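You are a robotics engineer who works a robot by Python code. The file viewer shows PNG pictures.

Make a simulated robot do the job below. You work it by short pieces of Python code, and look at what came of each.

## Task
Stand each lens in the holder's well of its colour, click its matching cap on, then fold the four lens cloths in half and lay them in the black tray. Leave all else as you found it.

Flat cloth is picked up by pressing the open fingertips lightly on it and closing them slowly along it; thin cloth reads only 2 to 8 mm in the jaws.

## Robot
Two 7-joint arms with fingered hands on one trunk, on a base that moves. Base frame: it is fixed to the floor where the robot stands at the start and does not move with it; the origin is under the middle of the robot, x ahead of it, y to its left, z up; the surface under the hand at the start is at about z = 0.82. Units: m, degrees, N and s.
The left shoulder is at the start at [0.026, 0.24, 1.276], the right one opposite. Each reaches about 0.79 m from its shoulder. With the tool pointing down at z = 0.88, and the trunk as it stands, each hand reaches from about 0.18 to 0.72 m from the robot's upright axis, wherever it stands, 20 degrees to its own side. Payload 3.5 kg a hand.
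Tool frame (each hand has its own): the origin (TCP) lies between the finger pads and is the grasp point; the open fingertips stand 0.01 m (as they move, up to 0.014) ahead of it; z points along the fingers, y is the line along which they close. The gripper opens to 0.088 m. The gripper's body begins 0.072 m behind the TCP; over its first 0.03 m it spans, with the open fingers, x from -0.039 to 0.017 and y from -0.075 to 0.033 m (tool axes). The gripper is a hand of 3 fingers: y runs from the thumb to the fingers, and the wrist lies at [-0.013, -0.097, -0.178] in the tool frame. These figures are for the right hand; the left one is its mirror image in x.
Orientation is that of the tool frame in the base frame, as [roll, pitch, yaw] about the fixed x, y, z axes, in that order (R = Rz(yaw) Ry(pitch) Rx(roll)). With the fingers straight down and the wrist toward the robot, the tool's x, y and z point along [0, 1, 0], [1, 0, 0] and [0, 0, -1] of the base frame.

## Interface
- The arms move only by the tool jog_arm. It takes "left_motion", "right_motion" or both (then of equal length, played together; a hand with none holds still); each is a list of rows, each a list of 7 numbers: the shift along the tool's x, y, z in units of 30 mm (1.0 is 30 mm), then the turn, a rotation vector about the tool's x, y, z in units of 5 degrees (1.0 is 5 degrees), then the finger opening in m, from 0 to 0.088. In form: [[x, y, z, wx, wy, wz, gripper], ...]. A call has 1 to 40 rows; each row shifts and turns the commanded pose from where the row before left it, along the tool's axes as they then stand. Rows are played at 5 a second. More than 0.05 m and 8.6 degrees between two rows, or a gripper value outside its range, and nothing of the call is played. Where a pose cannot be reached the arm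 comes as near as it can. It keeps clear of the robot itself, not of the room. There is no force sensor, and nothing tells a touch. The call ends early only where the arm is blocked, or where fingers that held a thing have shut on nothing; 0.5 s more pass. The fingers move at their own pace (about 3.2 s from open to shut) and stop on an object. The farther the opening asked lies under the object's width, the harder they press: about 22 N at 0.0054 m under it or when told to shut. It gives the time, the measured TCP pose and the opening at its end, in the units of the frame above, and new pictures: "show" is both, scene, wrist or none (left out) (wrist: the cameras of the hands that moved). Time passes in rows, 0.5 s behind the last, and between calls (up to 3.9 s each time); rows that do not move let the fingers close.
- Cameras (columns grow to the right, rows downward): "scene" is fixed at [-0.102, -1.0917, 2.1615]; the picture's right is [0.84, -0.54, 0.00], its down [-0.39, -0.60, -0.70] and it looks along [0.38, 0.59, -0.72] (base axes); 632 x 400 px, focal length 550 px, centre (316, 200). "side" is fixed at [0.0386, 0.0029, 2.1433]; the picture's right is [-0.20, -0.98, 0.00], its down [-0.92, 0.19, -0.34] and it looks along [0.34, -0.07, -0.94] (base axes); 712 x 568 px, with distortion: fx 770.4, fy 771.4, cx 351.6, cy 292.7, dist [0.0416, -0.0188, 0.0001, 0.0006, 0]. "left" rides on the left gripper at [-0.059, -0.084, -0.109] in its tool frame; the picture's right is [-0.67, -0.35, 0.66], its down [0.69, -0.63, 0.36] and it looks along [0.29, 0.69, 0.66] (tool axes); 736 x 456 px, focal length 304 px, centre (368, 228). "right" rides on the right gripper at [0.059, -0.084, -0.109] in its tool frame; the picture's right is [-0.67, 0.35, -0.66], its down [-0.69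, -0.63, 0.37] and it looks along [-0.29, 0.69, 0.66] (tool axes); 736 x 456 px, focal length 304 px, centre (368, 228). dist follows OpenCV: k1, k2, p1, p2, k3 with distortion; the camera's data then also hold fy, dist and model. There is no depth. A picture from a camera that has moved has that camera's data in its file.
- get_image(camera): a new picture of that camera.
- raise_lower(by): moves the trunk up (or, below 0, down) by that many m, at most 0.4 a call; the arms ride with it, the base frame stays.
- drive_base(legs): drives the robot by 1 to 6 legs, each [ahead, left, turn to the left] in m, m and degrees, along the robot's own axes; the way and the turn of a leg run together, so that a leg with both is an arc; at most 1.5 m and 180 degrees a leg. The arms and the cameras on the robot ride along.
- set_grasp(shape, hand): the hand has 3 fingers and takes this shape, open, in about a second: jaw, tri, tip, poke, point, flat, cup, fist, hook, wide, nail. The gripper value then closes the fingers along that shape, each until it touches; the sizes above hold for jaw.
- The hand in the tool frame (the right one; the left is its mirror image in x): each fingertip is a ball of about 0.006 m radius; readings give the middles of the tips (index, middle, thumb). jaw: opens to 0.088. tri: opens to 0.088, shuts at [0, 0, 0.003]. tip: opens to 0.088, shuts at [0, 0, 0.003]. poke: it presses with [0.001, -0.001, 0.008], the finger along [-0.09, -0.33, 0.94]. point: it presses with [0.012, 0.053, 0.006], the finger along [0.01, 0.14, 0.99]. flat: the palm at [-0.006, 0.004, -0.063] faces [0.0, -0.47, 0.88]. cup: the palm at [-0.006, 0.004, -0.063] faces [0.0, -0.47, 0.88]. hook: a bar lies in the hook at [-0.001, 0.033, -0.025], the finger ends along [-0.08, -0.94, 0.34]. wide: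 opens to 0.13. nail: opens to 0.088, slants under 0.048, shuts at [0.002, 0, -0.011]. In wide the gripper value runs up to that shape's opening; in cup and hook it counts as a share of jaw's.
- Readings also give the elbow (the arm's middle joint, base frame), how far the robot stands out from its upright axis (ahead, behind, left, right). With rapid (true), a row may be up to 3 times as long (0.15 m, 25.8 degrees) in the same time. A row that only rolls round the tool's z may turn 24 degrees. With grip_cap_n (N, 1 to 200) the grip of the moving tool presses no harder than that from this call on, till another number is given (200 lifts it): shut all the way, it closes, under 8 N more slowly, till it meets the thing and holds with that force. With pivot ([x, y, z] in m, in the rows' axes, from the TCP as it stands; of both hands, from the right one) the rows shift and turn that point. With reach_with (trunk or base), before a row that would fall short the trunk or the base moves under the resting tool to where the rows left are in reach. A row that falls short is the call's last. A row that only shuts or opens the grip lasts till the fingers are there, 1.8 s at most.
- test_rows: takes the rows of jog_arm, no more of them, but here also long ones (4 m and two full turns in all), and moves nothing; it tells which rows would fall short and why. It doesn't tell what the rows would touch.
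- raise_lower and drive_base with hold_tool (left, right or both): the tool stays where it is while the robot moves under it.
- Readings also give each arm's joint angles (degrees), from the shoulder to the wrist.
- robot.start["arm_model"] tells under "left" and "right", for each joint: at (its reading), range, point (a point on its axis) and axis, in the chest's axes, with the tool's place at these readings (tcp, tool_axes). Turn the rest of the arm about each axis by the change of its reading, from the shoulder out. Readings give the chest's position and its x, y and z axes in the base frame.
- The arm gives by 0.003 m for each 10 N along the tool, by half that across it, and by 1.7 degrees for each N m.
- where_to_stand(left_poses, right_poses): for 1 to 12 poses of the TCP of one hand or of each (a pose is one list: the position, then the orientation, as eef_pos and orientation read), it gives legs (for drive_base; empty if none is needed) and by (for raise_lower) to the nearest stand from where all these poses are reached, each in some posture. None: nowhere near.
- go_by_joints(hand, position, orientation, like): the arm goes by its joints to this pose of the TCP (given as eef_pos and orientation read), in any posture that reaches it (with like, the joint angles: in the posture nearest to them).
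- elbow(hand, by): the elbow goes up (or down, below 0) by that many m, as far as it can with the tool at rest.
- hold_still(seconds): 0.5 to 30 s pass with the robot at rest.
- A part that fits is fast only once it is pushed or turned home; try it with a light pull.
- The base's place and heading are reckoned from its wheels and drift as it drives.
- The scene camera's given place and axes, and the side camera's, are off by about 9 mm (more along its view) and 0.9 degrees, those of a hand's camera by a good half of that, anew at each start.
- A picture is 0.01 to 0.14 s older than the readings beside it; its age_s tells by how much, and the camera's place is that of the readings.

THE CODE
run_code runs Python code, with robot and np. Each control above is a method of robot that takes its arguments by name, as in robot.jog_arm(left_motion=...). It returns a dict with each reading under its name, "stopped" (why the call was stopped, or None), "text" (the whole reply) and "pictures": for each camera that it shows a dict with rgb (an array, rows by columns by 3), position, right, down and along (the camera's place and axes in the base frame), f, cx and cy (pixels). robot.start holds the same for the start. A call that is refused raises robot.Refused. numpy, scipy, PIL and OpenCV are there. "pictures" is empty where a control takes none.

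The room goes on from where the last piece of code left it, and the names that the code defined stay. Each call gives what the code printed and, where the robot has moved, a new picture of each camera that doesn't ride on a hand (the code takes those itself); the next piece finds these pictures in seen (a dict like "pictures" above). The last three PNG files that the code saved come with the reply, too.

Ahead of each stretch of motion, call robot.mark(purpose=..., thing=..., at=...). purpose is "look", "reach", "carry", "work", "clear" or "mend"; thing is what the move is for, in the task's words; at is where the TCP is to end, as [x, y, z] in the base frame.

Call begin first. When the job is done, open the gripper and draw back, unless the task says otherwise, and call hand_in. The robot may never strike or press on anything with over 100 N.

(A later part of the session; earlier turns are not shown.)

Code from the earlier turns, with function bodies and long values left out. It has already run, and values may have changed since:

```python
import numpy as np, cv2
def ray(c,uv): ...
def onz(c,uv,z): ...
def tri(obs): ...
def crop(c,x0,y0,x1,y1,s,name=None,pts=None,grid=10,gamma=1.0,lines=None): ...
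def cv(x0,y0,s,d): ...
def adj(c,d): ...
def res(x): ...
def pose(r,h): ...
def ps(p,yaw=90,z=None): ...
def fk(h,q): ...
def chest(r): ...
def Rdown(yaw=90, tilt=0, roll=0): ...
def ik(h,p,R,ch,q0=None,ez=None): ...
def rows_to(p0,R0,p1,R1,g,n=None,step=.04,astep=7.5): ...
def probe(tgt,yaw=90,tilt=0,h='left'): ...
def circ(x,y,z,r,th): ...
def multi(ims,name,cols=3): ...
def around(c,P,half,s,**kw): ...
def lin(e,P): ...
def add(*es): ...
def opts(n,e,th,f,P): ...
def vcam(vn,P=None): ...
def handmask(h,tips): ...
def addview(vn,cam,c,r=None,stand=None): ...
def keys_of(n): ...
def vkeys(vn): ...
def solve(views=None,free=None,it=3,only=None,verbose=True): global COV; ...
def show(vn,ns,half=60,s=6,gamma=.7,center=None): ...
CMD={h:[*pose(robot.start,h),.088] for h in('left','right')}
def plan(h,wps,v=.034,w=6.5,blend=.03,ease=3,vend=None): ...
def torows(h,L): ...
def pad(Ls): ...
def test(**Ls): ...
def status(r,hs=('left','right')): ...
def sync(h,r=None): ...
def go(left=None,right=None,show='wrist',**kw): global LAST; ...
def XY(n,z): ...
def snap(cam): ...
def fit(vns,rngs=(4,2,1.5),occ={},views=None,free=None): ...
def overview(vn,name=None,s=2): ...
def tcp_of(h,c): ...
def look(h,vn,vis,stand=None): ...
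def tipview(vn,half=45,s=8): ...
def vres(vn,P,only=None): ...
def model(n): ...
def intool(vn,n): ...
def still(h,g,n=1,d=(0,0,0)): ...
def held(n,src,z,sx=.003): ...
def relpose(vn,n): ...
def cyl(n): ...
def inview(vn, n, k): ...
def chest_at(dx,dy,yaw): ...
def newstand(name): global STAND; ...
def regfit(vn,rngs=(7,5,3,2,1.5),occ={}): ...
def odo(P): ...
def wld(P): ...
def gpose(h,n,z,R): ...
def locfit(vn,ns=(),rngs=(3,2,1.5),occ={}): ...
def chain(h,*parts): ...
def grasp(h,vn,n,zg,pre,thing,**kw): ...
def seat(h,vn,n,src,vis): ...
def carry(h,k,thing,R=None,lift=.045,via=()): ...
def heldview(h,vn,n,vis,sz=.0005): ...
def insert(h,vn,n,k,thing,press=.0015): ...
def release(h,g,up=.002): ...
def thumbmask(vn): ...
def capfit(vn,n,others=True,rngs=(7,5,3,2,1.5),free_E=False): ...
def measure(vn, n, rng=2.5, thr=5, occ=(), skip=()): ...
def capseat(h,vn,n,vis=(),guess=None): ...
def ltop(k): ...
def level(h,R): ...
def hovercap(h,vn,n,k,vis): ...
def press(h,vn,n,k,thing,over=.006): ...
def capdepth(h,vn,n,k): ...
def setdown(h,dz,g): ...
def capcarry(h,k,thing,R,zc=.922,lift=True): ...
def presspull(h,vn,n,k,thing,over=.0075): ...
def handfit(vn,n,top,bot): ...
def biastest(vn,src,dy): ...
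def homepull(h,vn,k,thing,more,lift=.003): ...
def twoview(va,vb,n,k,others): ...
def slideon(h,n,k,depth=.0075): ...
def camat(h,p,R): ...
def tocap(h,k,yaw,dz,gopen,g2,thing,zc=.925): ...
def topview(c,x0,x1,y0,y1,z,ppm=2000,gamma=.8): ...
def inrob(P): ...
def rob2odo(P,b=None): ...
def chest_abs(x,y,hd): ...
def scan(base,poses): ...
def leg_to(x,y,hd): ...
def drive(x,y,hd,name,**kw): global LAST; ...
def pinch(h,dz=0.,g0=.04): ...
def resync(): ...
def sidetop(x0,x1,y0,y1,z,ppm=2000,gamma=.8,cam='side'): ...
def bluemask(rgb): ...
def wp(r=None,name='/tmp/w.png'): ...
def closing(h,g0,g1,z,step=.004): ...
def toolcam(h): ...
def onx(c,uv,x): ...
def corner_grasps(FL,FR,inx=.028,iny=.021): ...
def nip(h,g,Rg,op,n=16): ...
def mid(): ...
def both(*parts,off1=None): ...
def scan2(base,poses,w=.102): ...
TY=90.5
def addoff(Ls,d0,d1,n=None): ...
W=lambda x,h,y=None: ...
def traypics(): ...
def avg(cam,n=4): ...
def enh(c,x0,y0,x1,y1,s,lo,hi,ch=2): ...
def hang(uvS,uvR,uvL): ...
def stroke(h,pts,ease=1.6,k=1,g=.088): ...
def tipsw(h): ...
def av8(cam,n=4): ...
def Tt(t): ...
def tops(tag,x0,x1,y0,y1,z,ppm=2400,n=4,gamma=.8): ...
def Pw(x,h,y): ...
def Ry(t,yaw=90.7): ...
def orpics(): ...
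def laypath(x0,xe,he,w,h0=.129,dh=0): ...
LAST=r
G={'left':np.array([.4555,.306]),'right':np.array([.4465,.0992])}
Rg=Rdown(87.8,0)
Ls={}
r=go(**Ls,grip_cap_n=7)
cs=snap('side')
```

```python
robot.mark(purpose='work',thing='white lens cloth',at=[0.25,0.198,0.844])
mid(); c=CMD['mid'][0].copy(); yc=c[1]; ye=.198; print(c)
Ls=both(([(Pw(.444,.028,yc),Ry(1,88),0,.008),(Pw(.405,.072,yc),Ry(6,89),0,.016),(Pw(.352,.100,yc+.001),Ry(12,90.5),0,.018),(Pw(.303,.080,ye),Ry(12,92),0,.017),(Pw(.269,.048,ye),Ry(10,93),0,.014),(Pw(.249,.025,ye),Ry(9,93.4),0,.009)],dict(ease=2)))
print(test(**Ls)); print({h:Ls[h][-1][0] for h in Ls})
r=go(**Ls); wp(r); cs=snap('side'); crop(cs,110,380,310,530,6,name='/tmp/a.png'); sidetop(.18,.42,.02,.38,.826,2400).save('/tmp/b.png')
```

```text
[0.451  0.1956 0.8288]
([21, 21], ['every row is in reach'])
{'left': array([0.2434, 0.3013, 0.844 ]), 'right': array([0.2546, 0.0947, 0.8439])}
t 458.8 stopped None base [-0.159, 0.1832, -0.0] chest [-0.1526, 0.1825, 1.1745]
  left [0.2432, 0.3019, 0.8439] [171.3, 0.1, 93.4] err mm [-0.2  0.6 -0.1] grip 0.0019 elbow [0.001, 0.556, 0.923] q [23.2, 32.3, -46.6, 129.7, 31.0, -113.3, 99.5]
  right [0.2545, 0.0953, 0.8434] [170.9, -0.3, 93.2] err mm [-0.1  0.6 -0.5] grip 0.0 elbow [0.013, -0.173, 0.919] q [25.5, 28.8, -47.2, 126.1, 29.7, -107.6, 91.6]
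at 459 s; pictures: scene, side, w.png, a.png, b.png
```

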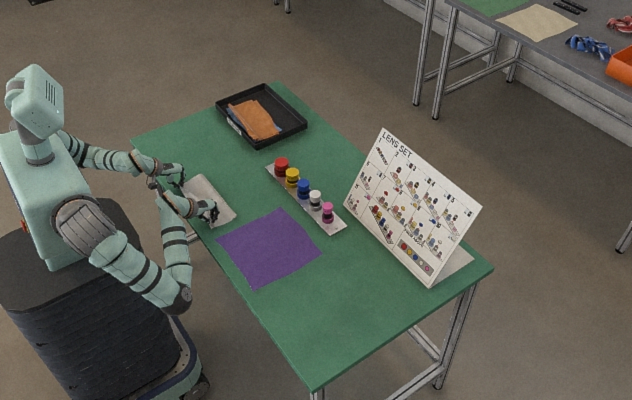

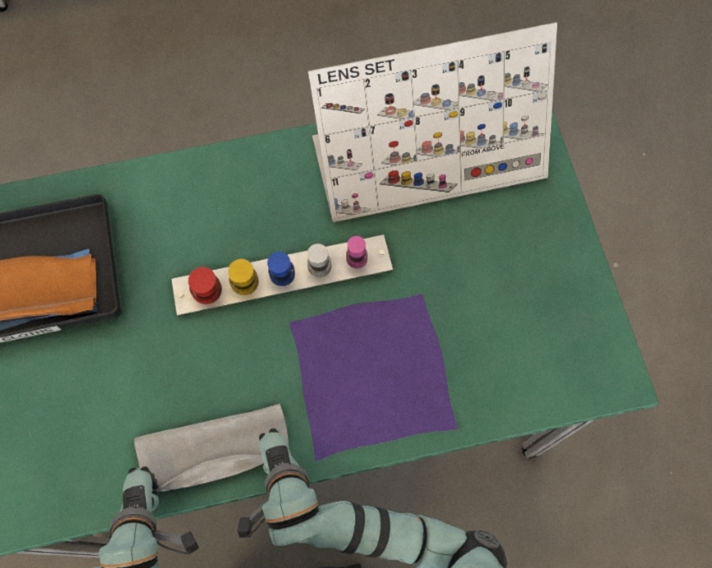

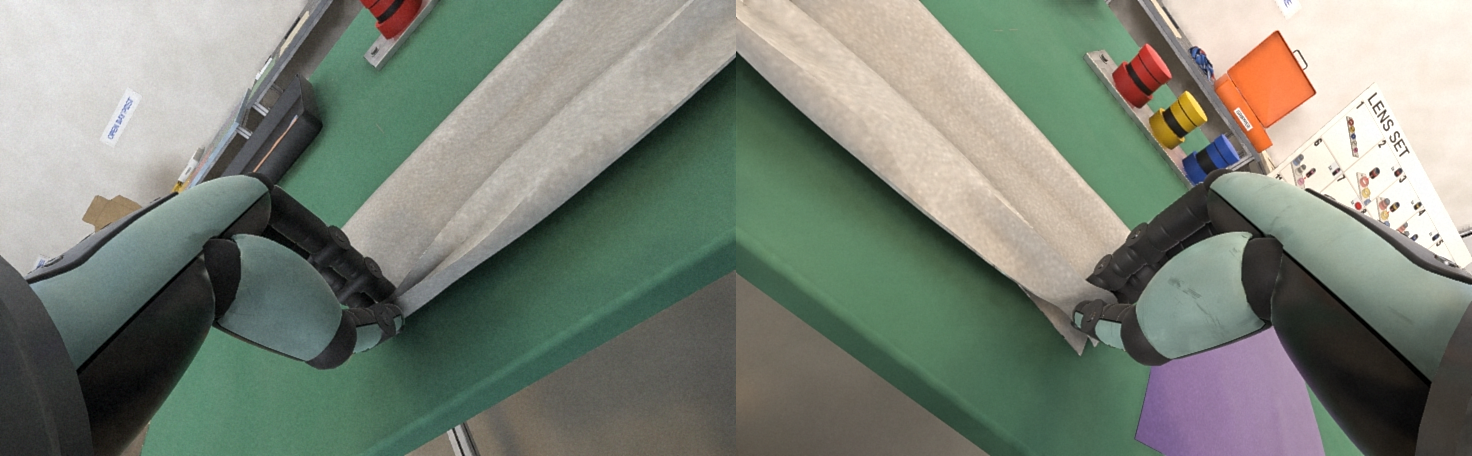

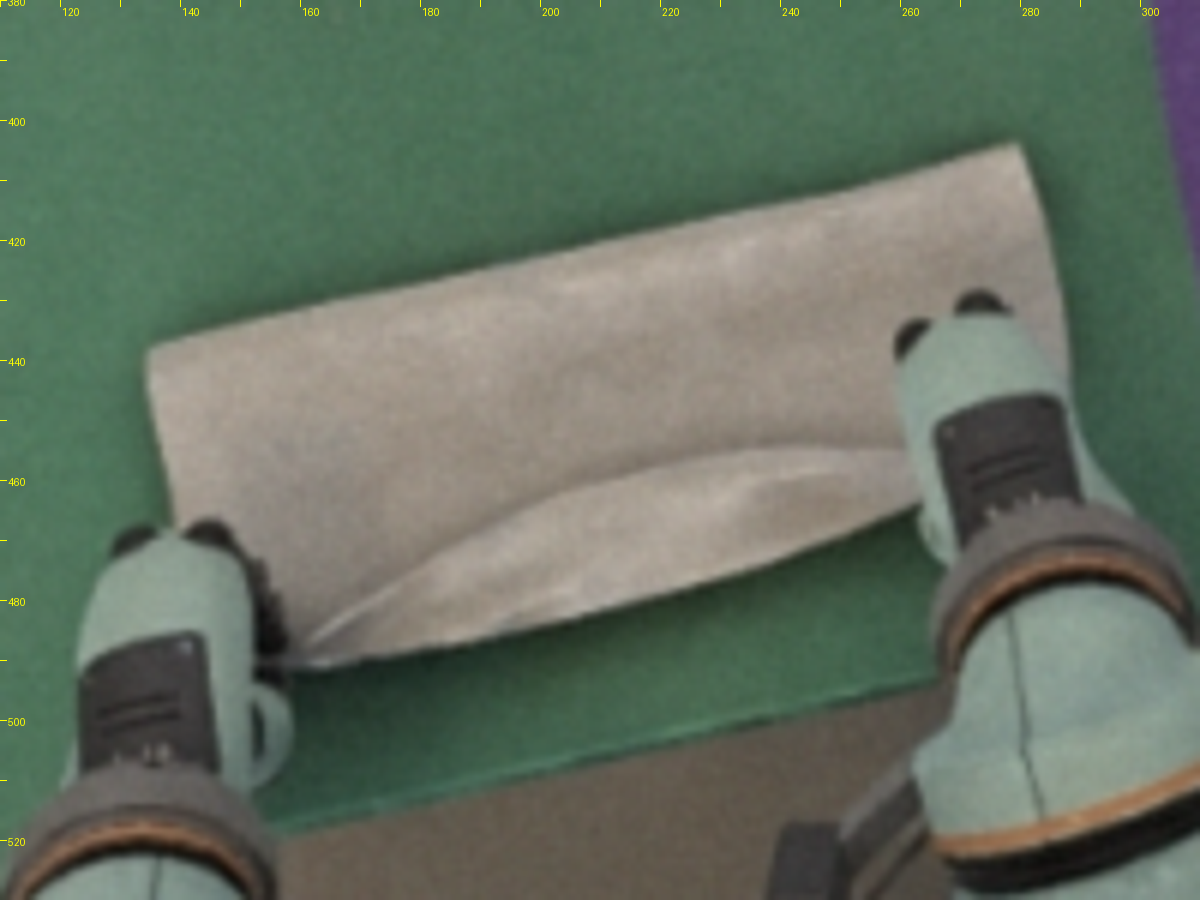

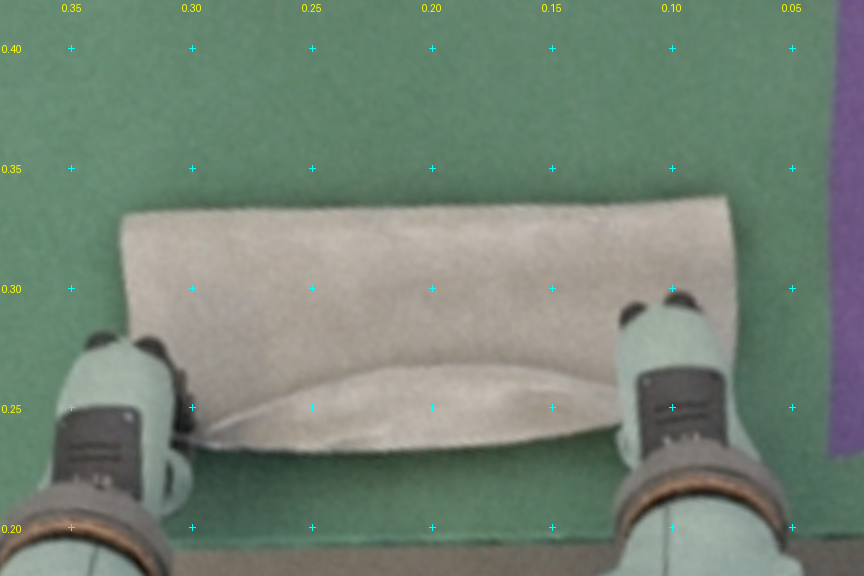

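```python
robot.mark(purpose='reach',thing='white lens cloth',at=[0.30,0.198,0.83])
G={'left':np.array([.298,.3075]),'right':np.array([.3025,.098])}; Rg=Rdown(91.2,0); Ls={}
for h,dx in(('left',-.003),('right',-.010)):
    p,R,_=CMD[h]; g=odo([*G[h],.8295]); p1=p+[dx,0,-.001]; R=Ry(8,91.5)
    Ls[h]=chain(h,[(p+(p1-p)*.5,Ry(8.5,92.5),0),(p1,R,0),(p1,R,.008),(p1+[0,0,-.001],R,.016),(p1+[0,0,-.001],R,.022),(p1,R,.026)],([(p1+[0,0,.022],None,.03,.008),(np.r_[p1[0]+.02,p1[1],.877],None,.032,.016),(g+[0,0,.04],Rg,.032,.018)],dict(ease=2)))
print(test(**Ls))
r=go(**Ls); wp(r); cs=snap('side'); crop(cs,110,380,310,530,6,name='/tmp/a.png'); tops('w3',.18,.40,.03,.38,.828,ppm=2200,n=1);
```

```text
([15, 15], ['every row is in reach'])
t 463.3 stopped None base [-0.159, 0.1832, -0.0] chest [-0.152, 0.1827, 1.1743]
  left [0.2983, 0.3013, 0.8694] [-180.0, 0.3, 91.4] err mm [ 0.3  0.8 -0.1] grip 0.0314 elbow [0.054, 0.537, 0.942] q [33.3, 29.4, -36.6, 119.8, 51.8, -117.9, 93.5]
  right [0.3028, 0.0912, 0.8694] [-179.8, -0.1, 91.2] err mm [ 0.3  0.2 -0.1] grip 0.0307 elbow [0.053, -0.136, 0.927] q [33.0, 21.8, -34.9, 116.7, 48.3, -119.1, 87.8]
w3l tcp [0.2984 0.3013 0.8693] minus cmd mm [ 0.4  0.8 -0.2] deg [-0.34 -0.05  0.16]
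w3r tcp [0.303  0.0911 0.8696] minus cmd mm [0.5 0.1 0.1] deg [ 0.17  0.19 -0.01]
at 463 s; pictures: scene, side, w.png, a.png, top.png
```

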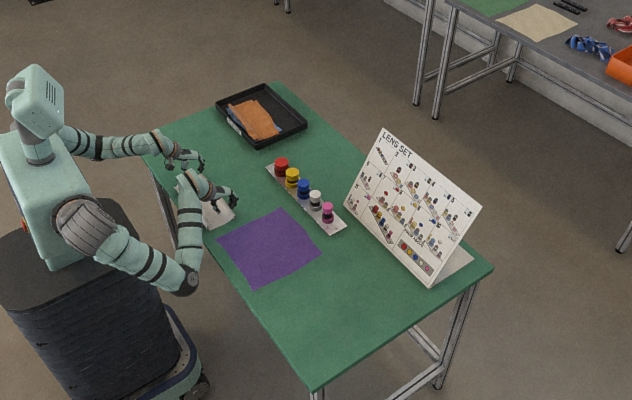

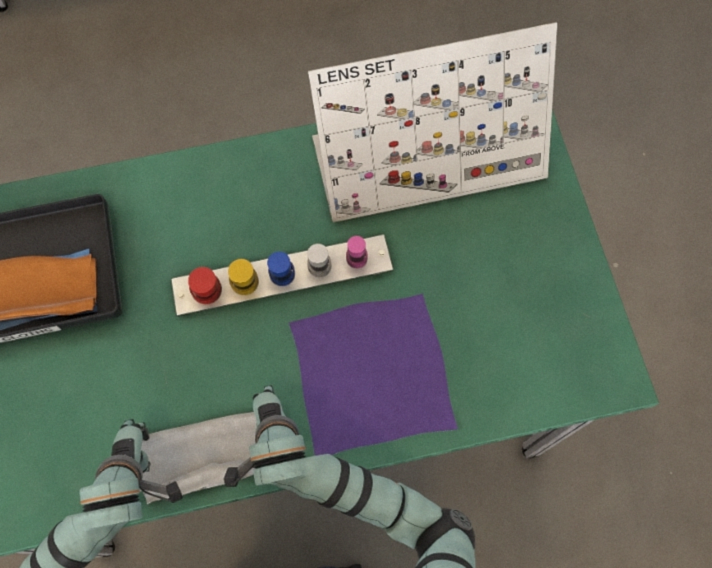

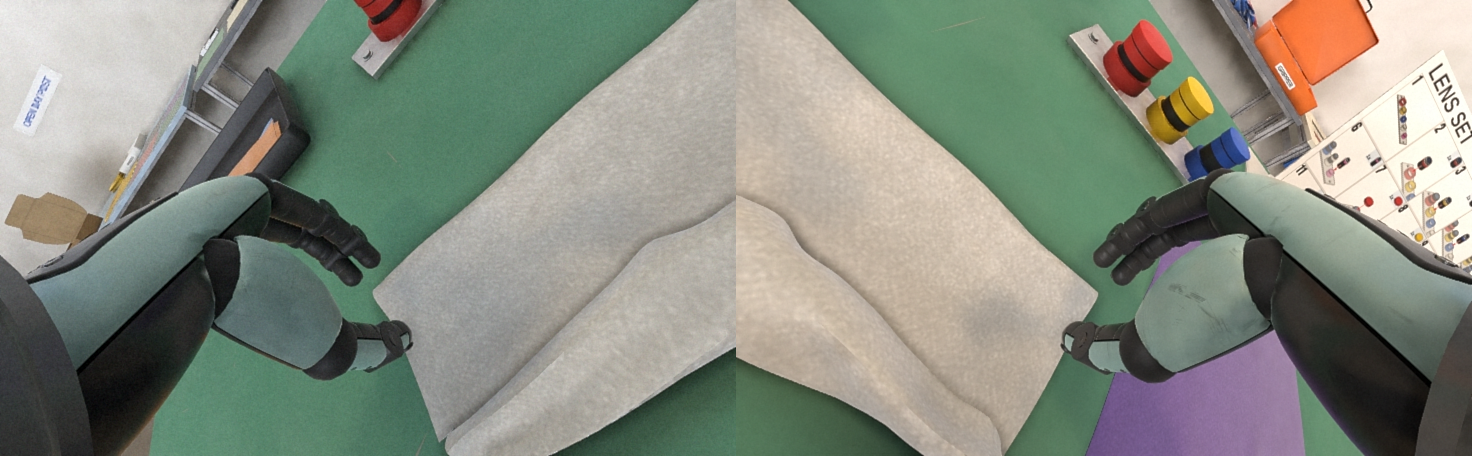

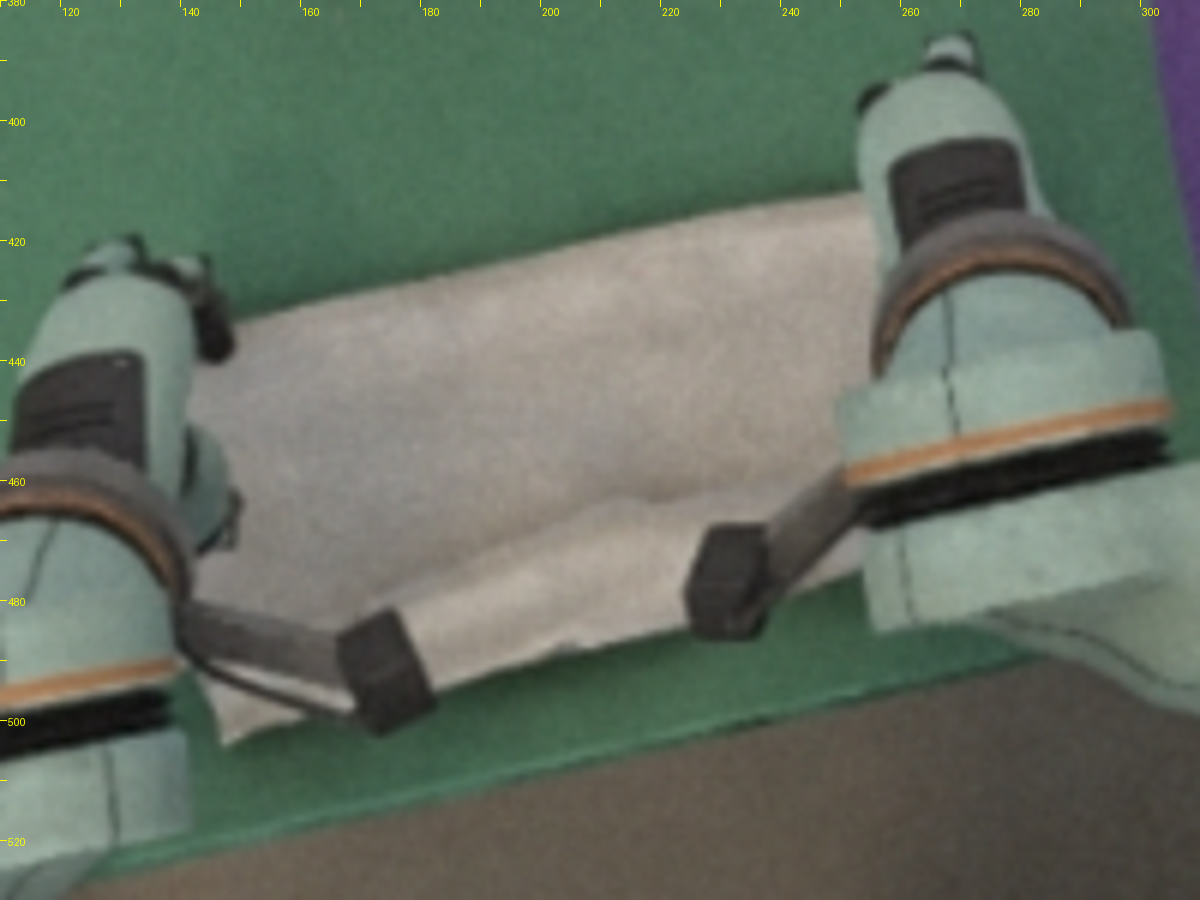

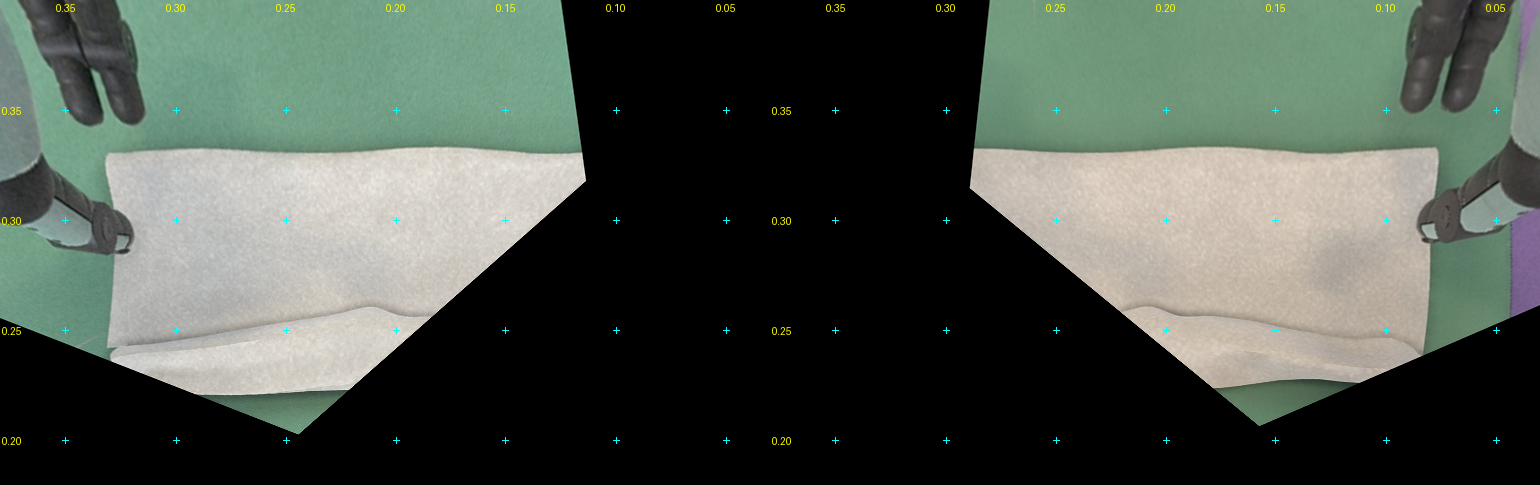

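```python
G={'left':np.array([.303,.3085]),'right':np.array([.302,.0995])}; Rg=Rdown(90,0)
Ls={h:nip(h,odo([*G[h],.8298]),Rg,.031,10) for h in G}
print(test(**Ls))
r=go(**Ls,grip_cap_n=7); wp(r); tops('w4',.18,.40,.03,.38,.828,ppm=2200,n=1);
```

```text
([17, 17], ['every row is in reach'])
t 468.8 stopped None base [-0.159, 0.1832, -0.0] chest [-0.1535, 0.1823, 1.1745]
  left [0.3035, 0.3016, 0.8332] [179.8, 0.2, 90.3] err mm [0.5 0.1 3.4] grip 0.0 elbow [0.046, 0.543, 0.94] q [31.8, 30.8, -40.1, 115.0, 44.5, -106.6, 88.8]
  right [0.3015, 0.0927, 0.8322] [179.9, 0.1, 90.3] err mm [-0.5  0.2  2.4] grip 0.0 elbow [0.045, -0.143, 0.924] q [31.5, 23.4, -39.5, 112.7, 41.4, -110.1, 87.2]
w4l tcp [0.3037 0.3016 0.8331] minus cmd mm [0.7 0.1 3.3] deg [-0.25 -0.29  0.29]
w4r tcp [0.3016 0.0925 0.8322] minus cmd mm [-0.4 -0.   2.4] deg [-0.08 -0.05  0.33]
at 469 s; pictures: scene, side, w.png, top.png
```

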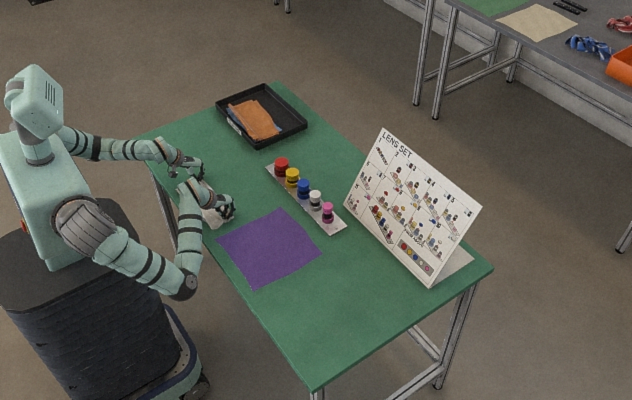

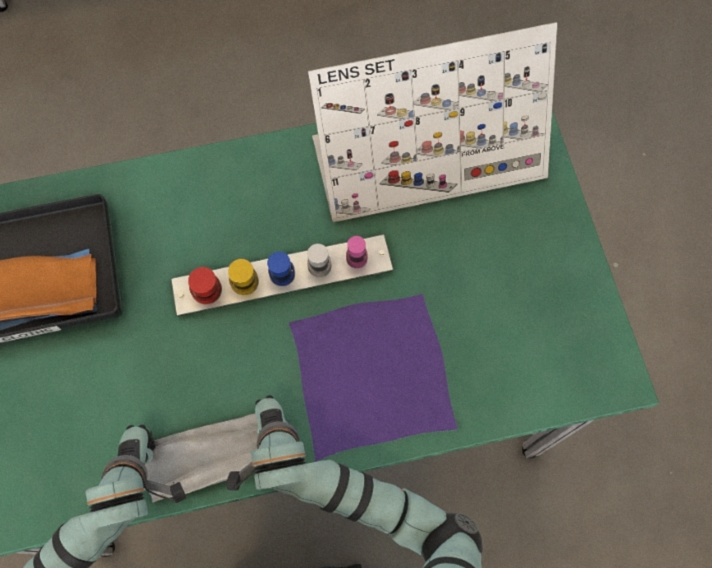

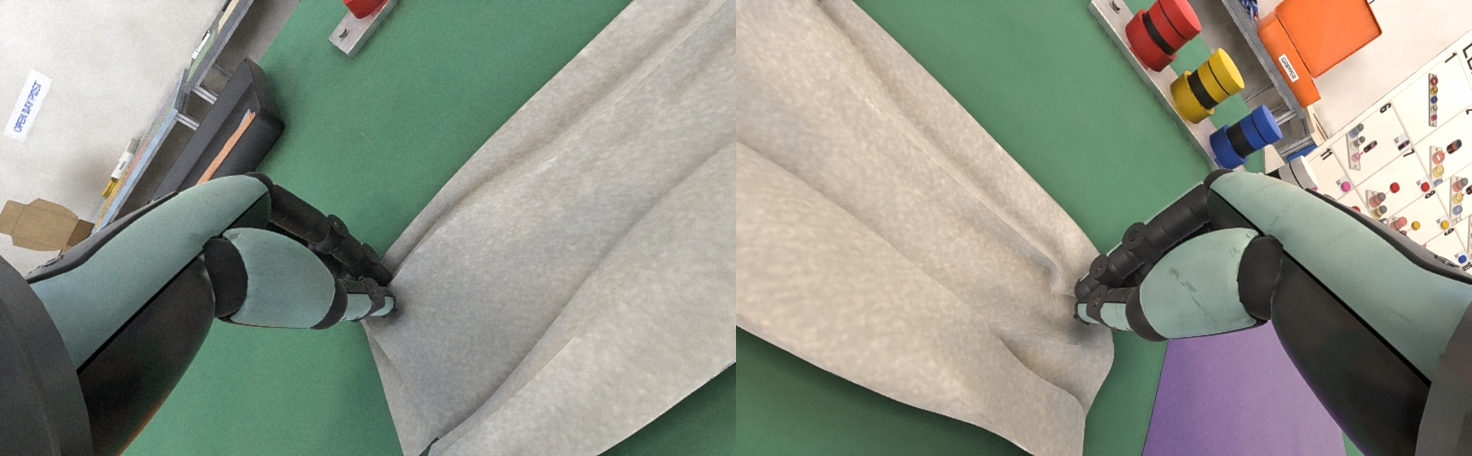

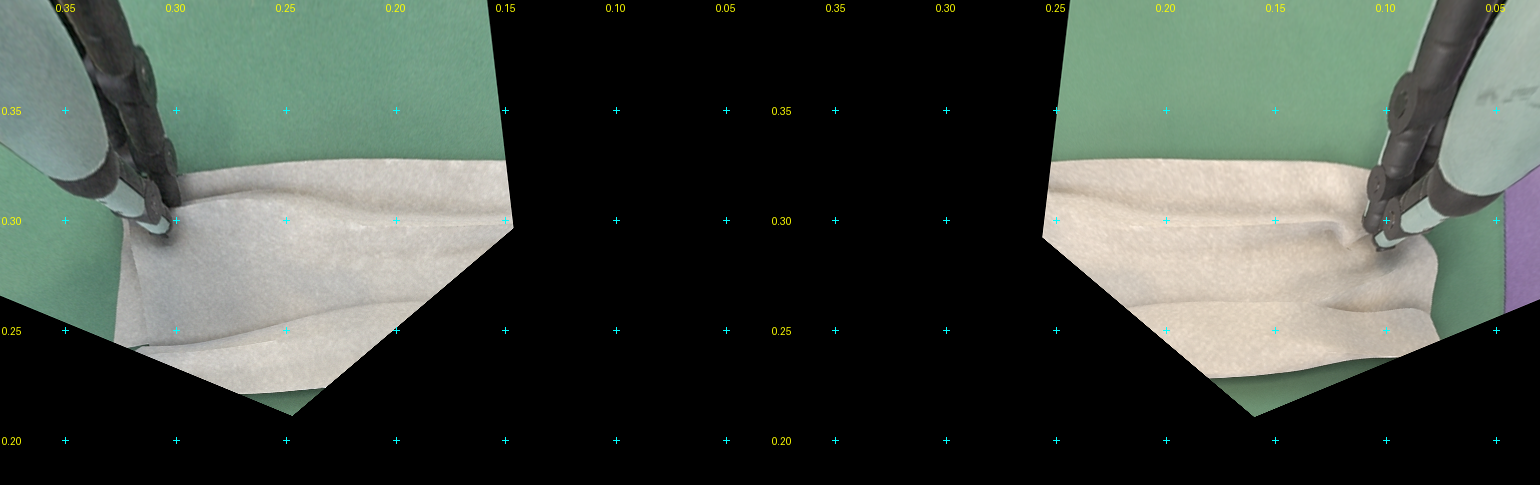

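```python
cl,cr=av8('left',3),av8('right',3)
multi([crop(cl,330,210,470,350,6),crop(cr,270,210,410,350,6)],'/tmp/a.png',2)
print(LAST['left_fingertips'],LAST['right_fingertips'])
cc=av8('scene',3); crop(cc,165,145,250,235,10,name='/tmp/b.png')
```

```text
[[-0.006, 0.0062, 0.0041], [0.0096, 0.0054, 0.0047], [-0.0005, -0.0045, 0.0019]] [[0.0058, -0.0022, 0.0018], [-0.0082, 0.003, 0.0046], [-0.0003, -0.0069, 0.0046]]
at 469 s; pictures: a.png, b.png
```

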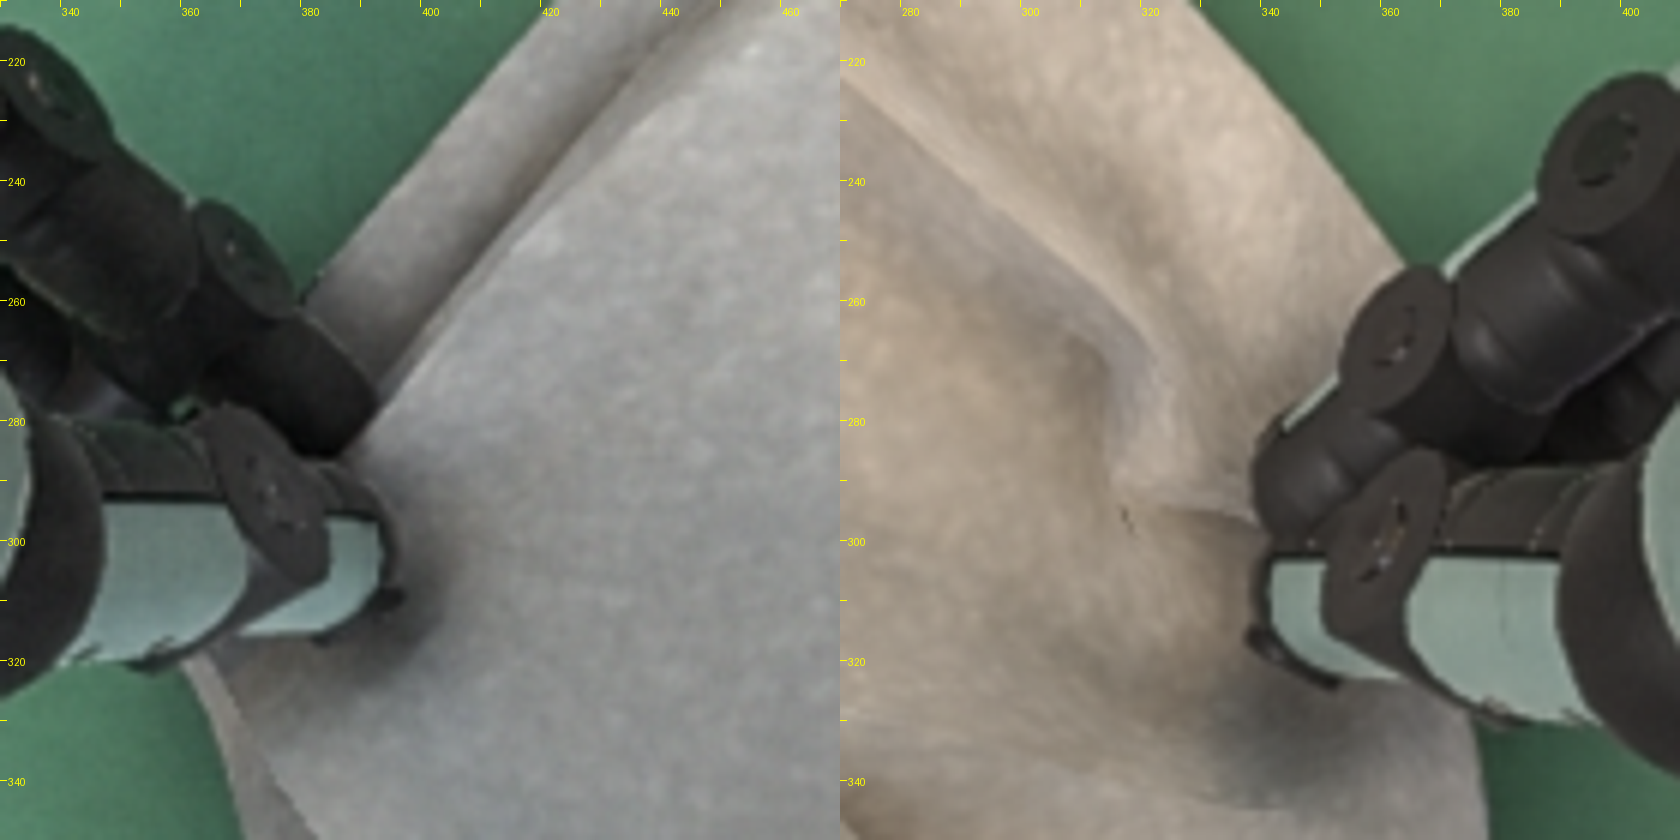

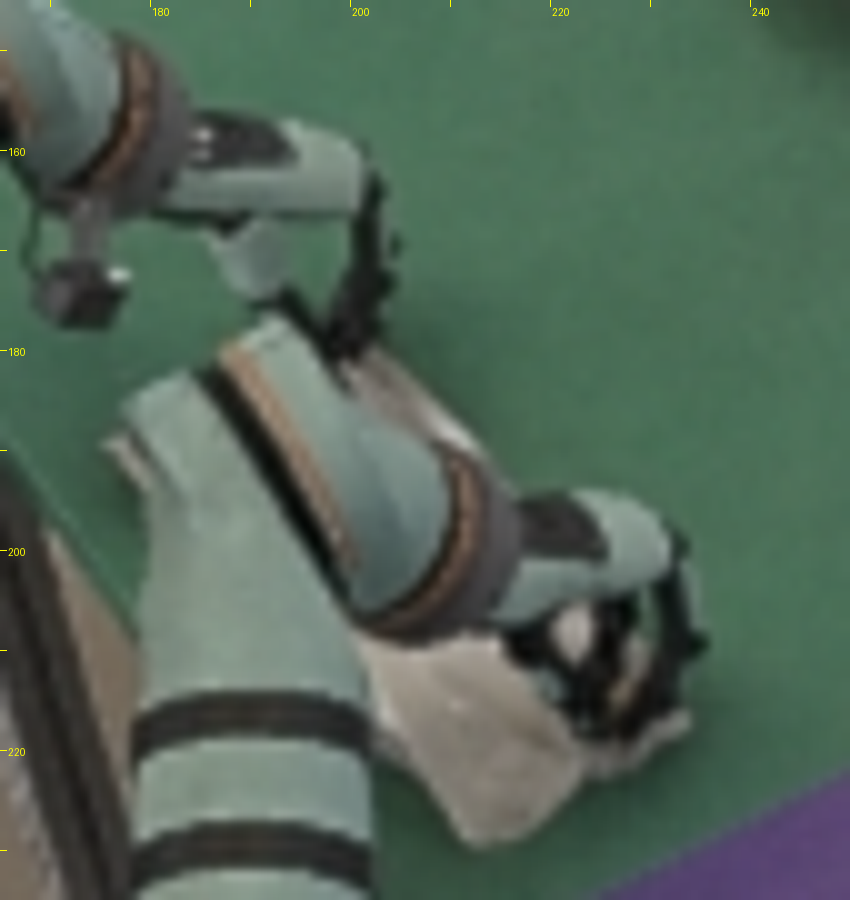

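```python
mid(); c=CMD['mid'][0].copy()
Ls=both(([(c+[0,0,.024],None,0,.007)],dict(ease=1.5)))
r=go(**Ls); wp(r); tops('w5',.18,.40,.03,.38,.828,ppm=2200,n=1);
cc=snap('scene'); crop(cc,165,145,250,235,10,name='/tmp/b.png')
```

```text
t 470.5 stopped None base [-0.159, 0.1832, -0.0] chest [-0.1519, 0.1825, 1.1742]
  left [0.3035, 0.3019, 0.8537] [-179.9, 0.2, 90.4] err mm [ 0.5  0.4 -0.1] grip 0.0 elbow [0.054, 0.542, 0.944] q [33.3, 30.8, -38.5, 117.4, 49.2, -112.1, 90.9]
  right [0.3021, 0.0929, 0.8539] [180.0, 0.1, 90.3] err mm [0.1 0.4 0.1] grip 0.0 elbow [0.049, -0.137, 0.925] q [32.2, 22.1, -36.9, 115.2, 45.0, -116.0, 88.1]
w5l tcp [0.3038 0.3019 0.8536] minus cmd mm [ 0.8  0.4 -0.2] deg [-0.27  0.07  0.36]
w5r tcp [0.3022 0.0928 0.8541] minus cmd mm [0.2 0.3 0.3] deg [-0.02 -0.    0.32]
at 471 s; pictures: scene, side, w.png, top.png, b.png
```

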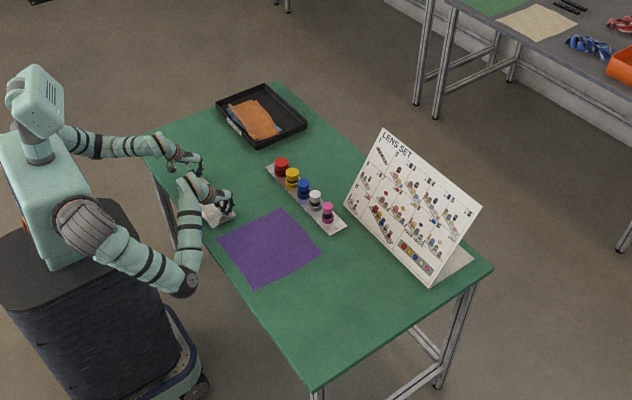

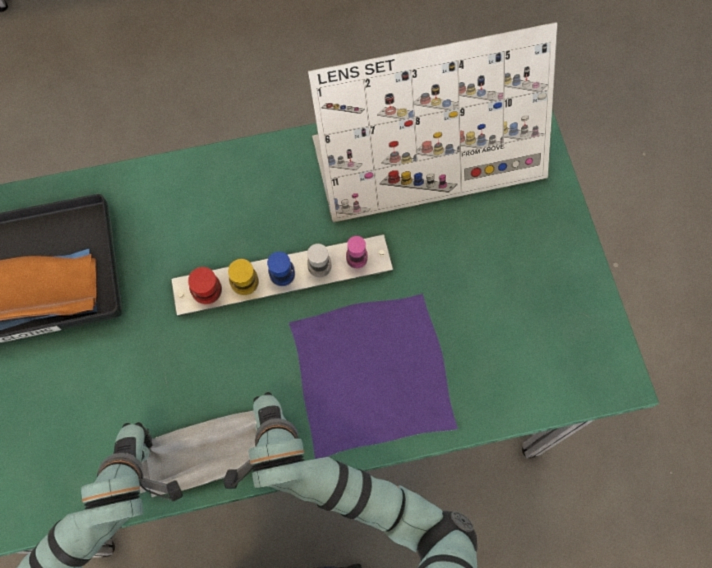

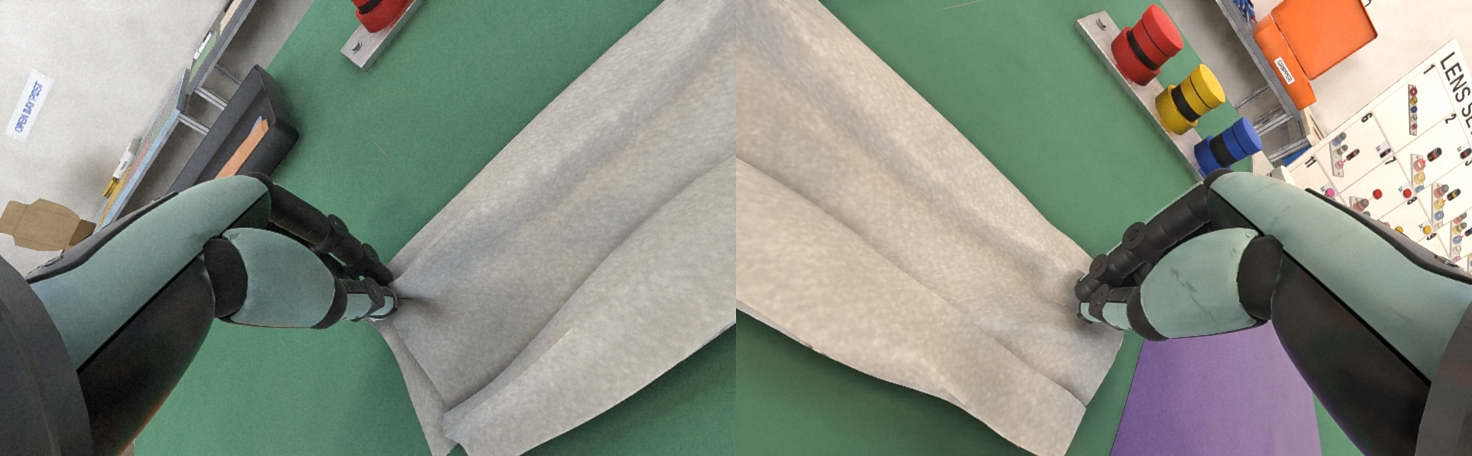

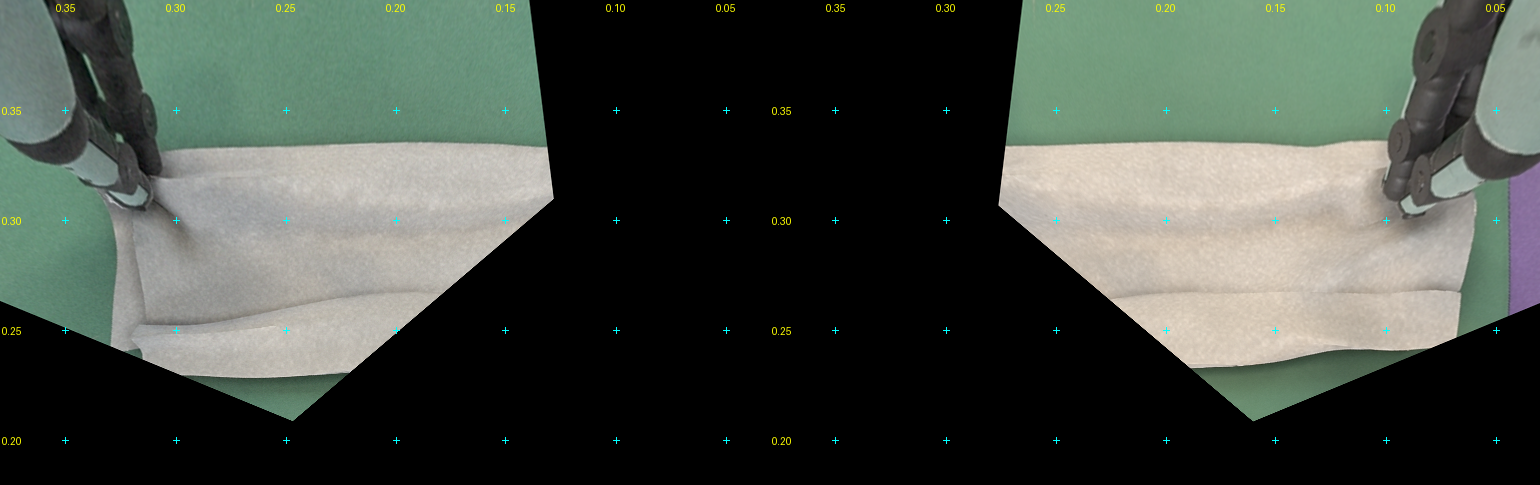

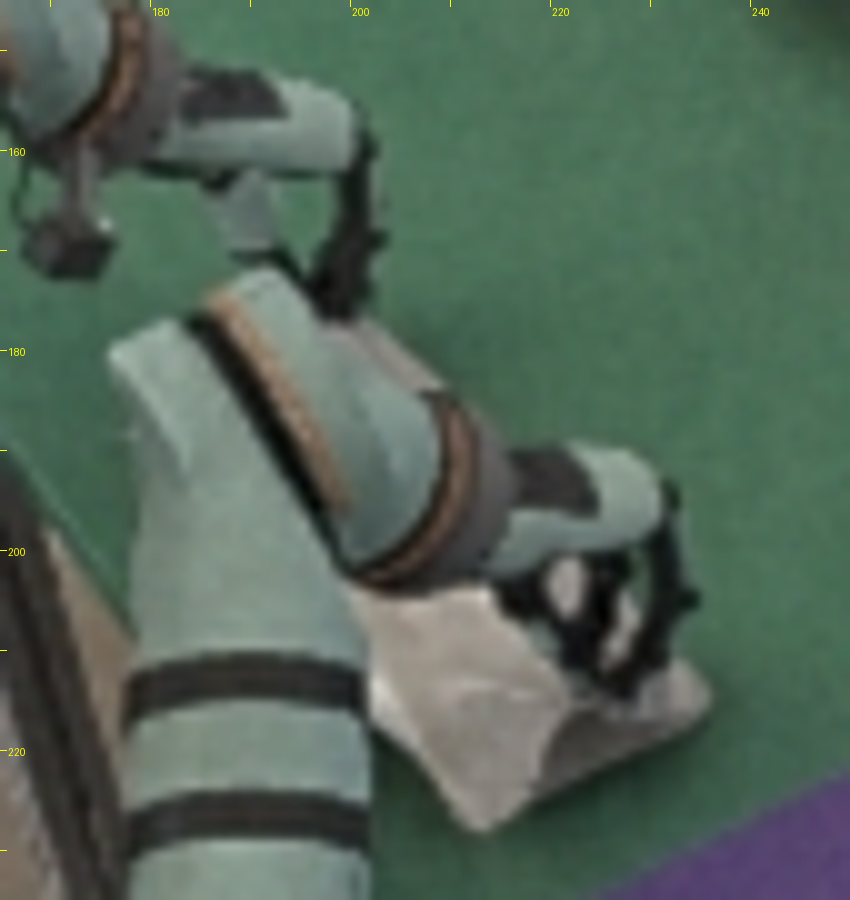

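```python
robot.mark(purpose='carry',thing='white lens cloth',at=[0.605,0.489,0.85])
off=mid(); c=CMD['mid'][0].copy(); w=np.linalg.norm(off['left'][0])-.0015
Ls=both(([(c+[.002,0,.05],Ry(2,90),0,.011)],dict(ease=2)),off1={'left':[w,0,0],'right':[-w,0,0]})
r=go(**Ls); wp(r)
cc=snap('scene'); crop(cc,165,135,250,235,9,name='/tmp/b.png')
```

```text
t 472.4 stopped None base [-0.159, 0.1832, -0.0] chest [-0.1519, 0.1827, 1.1744]
  left [0.3047, 0.3009, 0.9038] [177.8, -0.1, 90.0] err mm [0.2 0.9 0. ] grip 0.0 elbow [0.068, 0.534, 0.95] q [36.0, 29.3, -34.2, 122.4, 56.0, -123.1, 94.2]
  right [0.3042, 0.0947, 0.9032] [177.9, -0.1, 90.0] err mm [-0.3  0.7 -0.6] grip 0.0 elbow [0.062, -0.121, 0.928] q [34.7, 19.2, -32.5, 119.7, 50.8, -127.4, 91.2]
at 473 s; pictures: scene, side, w.png, b.png
```

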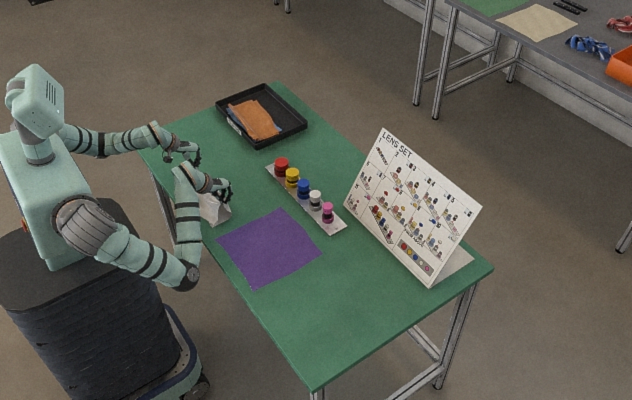

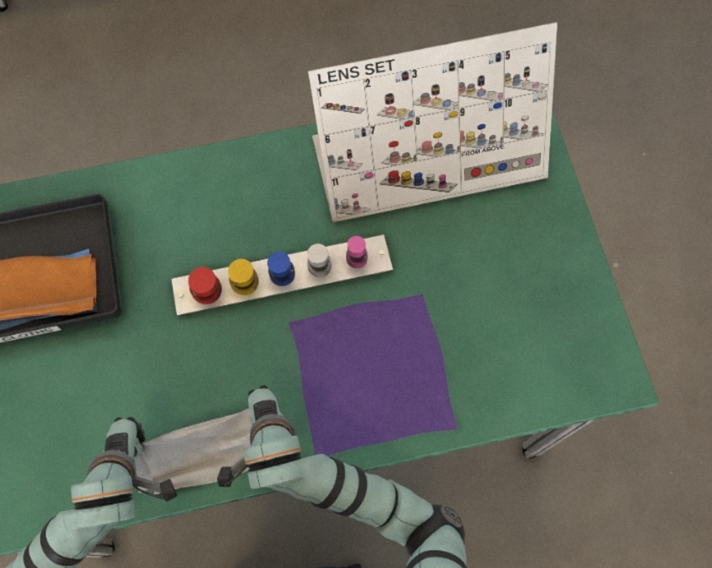

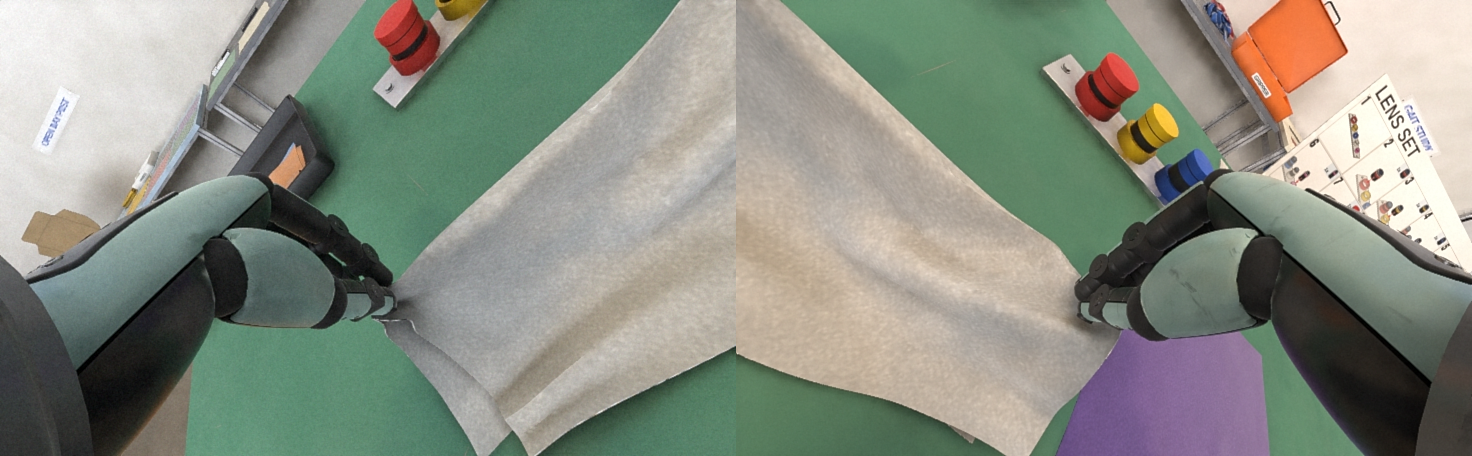

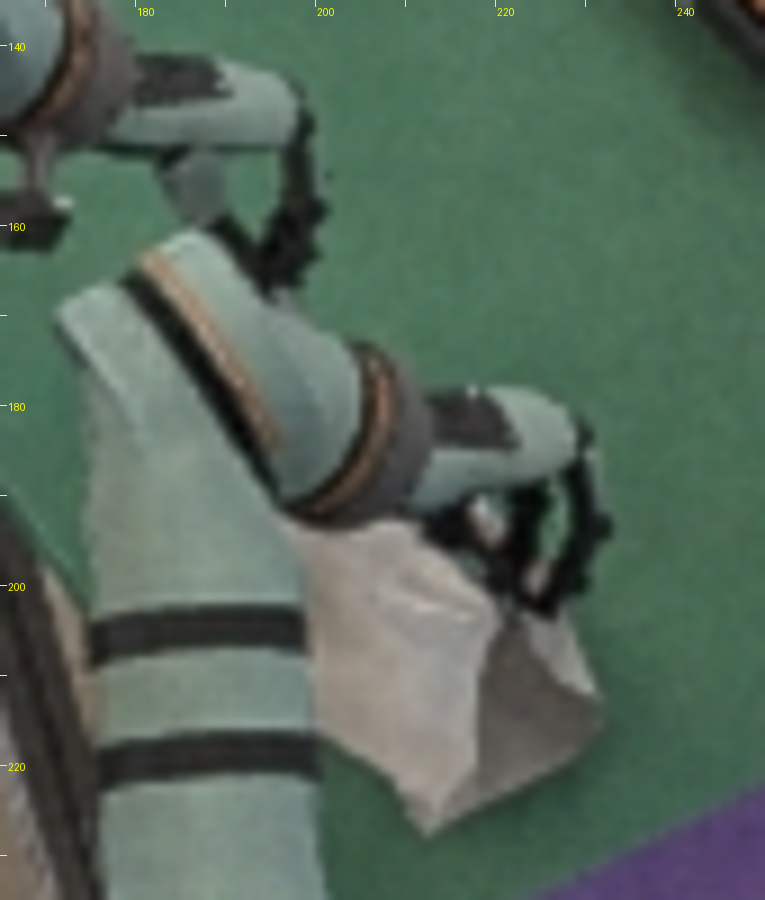

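```python
off=mid(); c=CMD['mid'][0].copy(); w=.1040
Ls=both(([(np.array([.325,c[1],.955]),Ry(7,90),0,.013),(np.array([.385,c[1]+.004,1.003]),Ry(16,TY),0,.016)],dict(ease=2.5)),off1={'left':[w,0,0],'right':[-w,0,0]})
print(test(**Ls))
r=go(**Ls); wp(r); cs,cc=snap('side'),snap('scene')
multi([crop(cs,90,330,320,480,4),crop(cc,170,110,270,215,7,gamma=.9)],'/tmp/o.png',2)
```

```text
([12, 12], ['every row is in reach'])
t 475.5 stopped None base [-0.159, 0.1832, -0.0] chest [-0.1513, 0.1827, 1.1746]
  left [0.3843, 0.3058, 1.0027] [164.2, 0.1, 90.4] err mm [ 0.2  0.8 -0.3] grip 0.0 elbow [0.119, 0.53, 0.998] q [48.2, 31.2, -29.7, 117.3, 52.0, -116.6, 88.2]
  right [0.3865, 0.0975, 1.0025] [163.7, 0.0, 90.4] err mm [ 0.6  0.5 -0.5] grip 0.0 elbow [0.123, -0.119, 0.981] q [48.7, 21.7, -29.3, 114.0, 46.0, -119.1, 85.4]
at 476 s; pictures: scene, side, w.png, o.png
```

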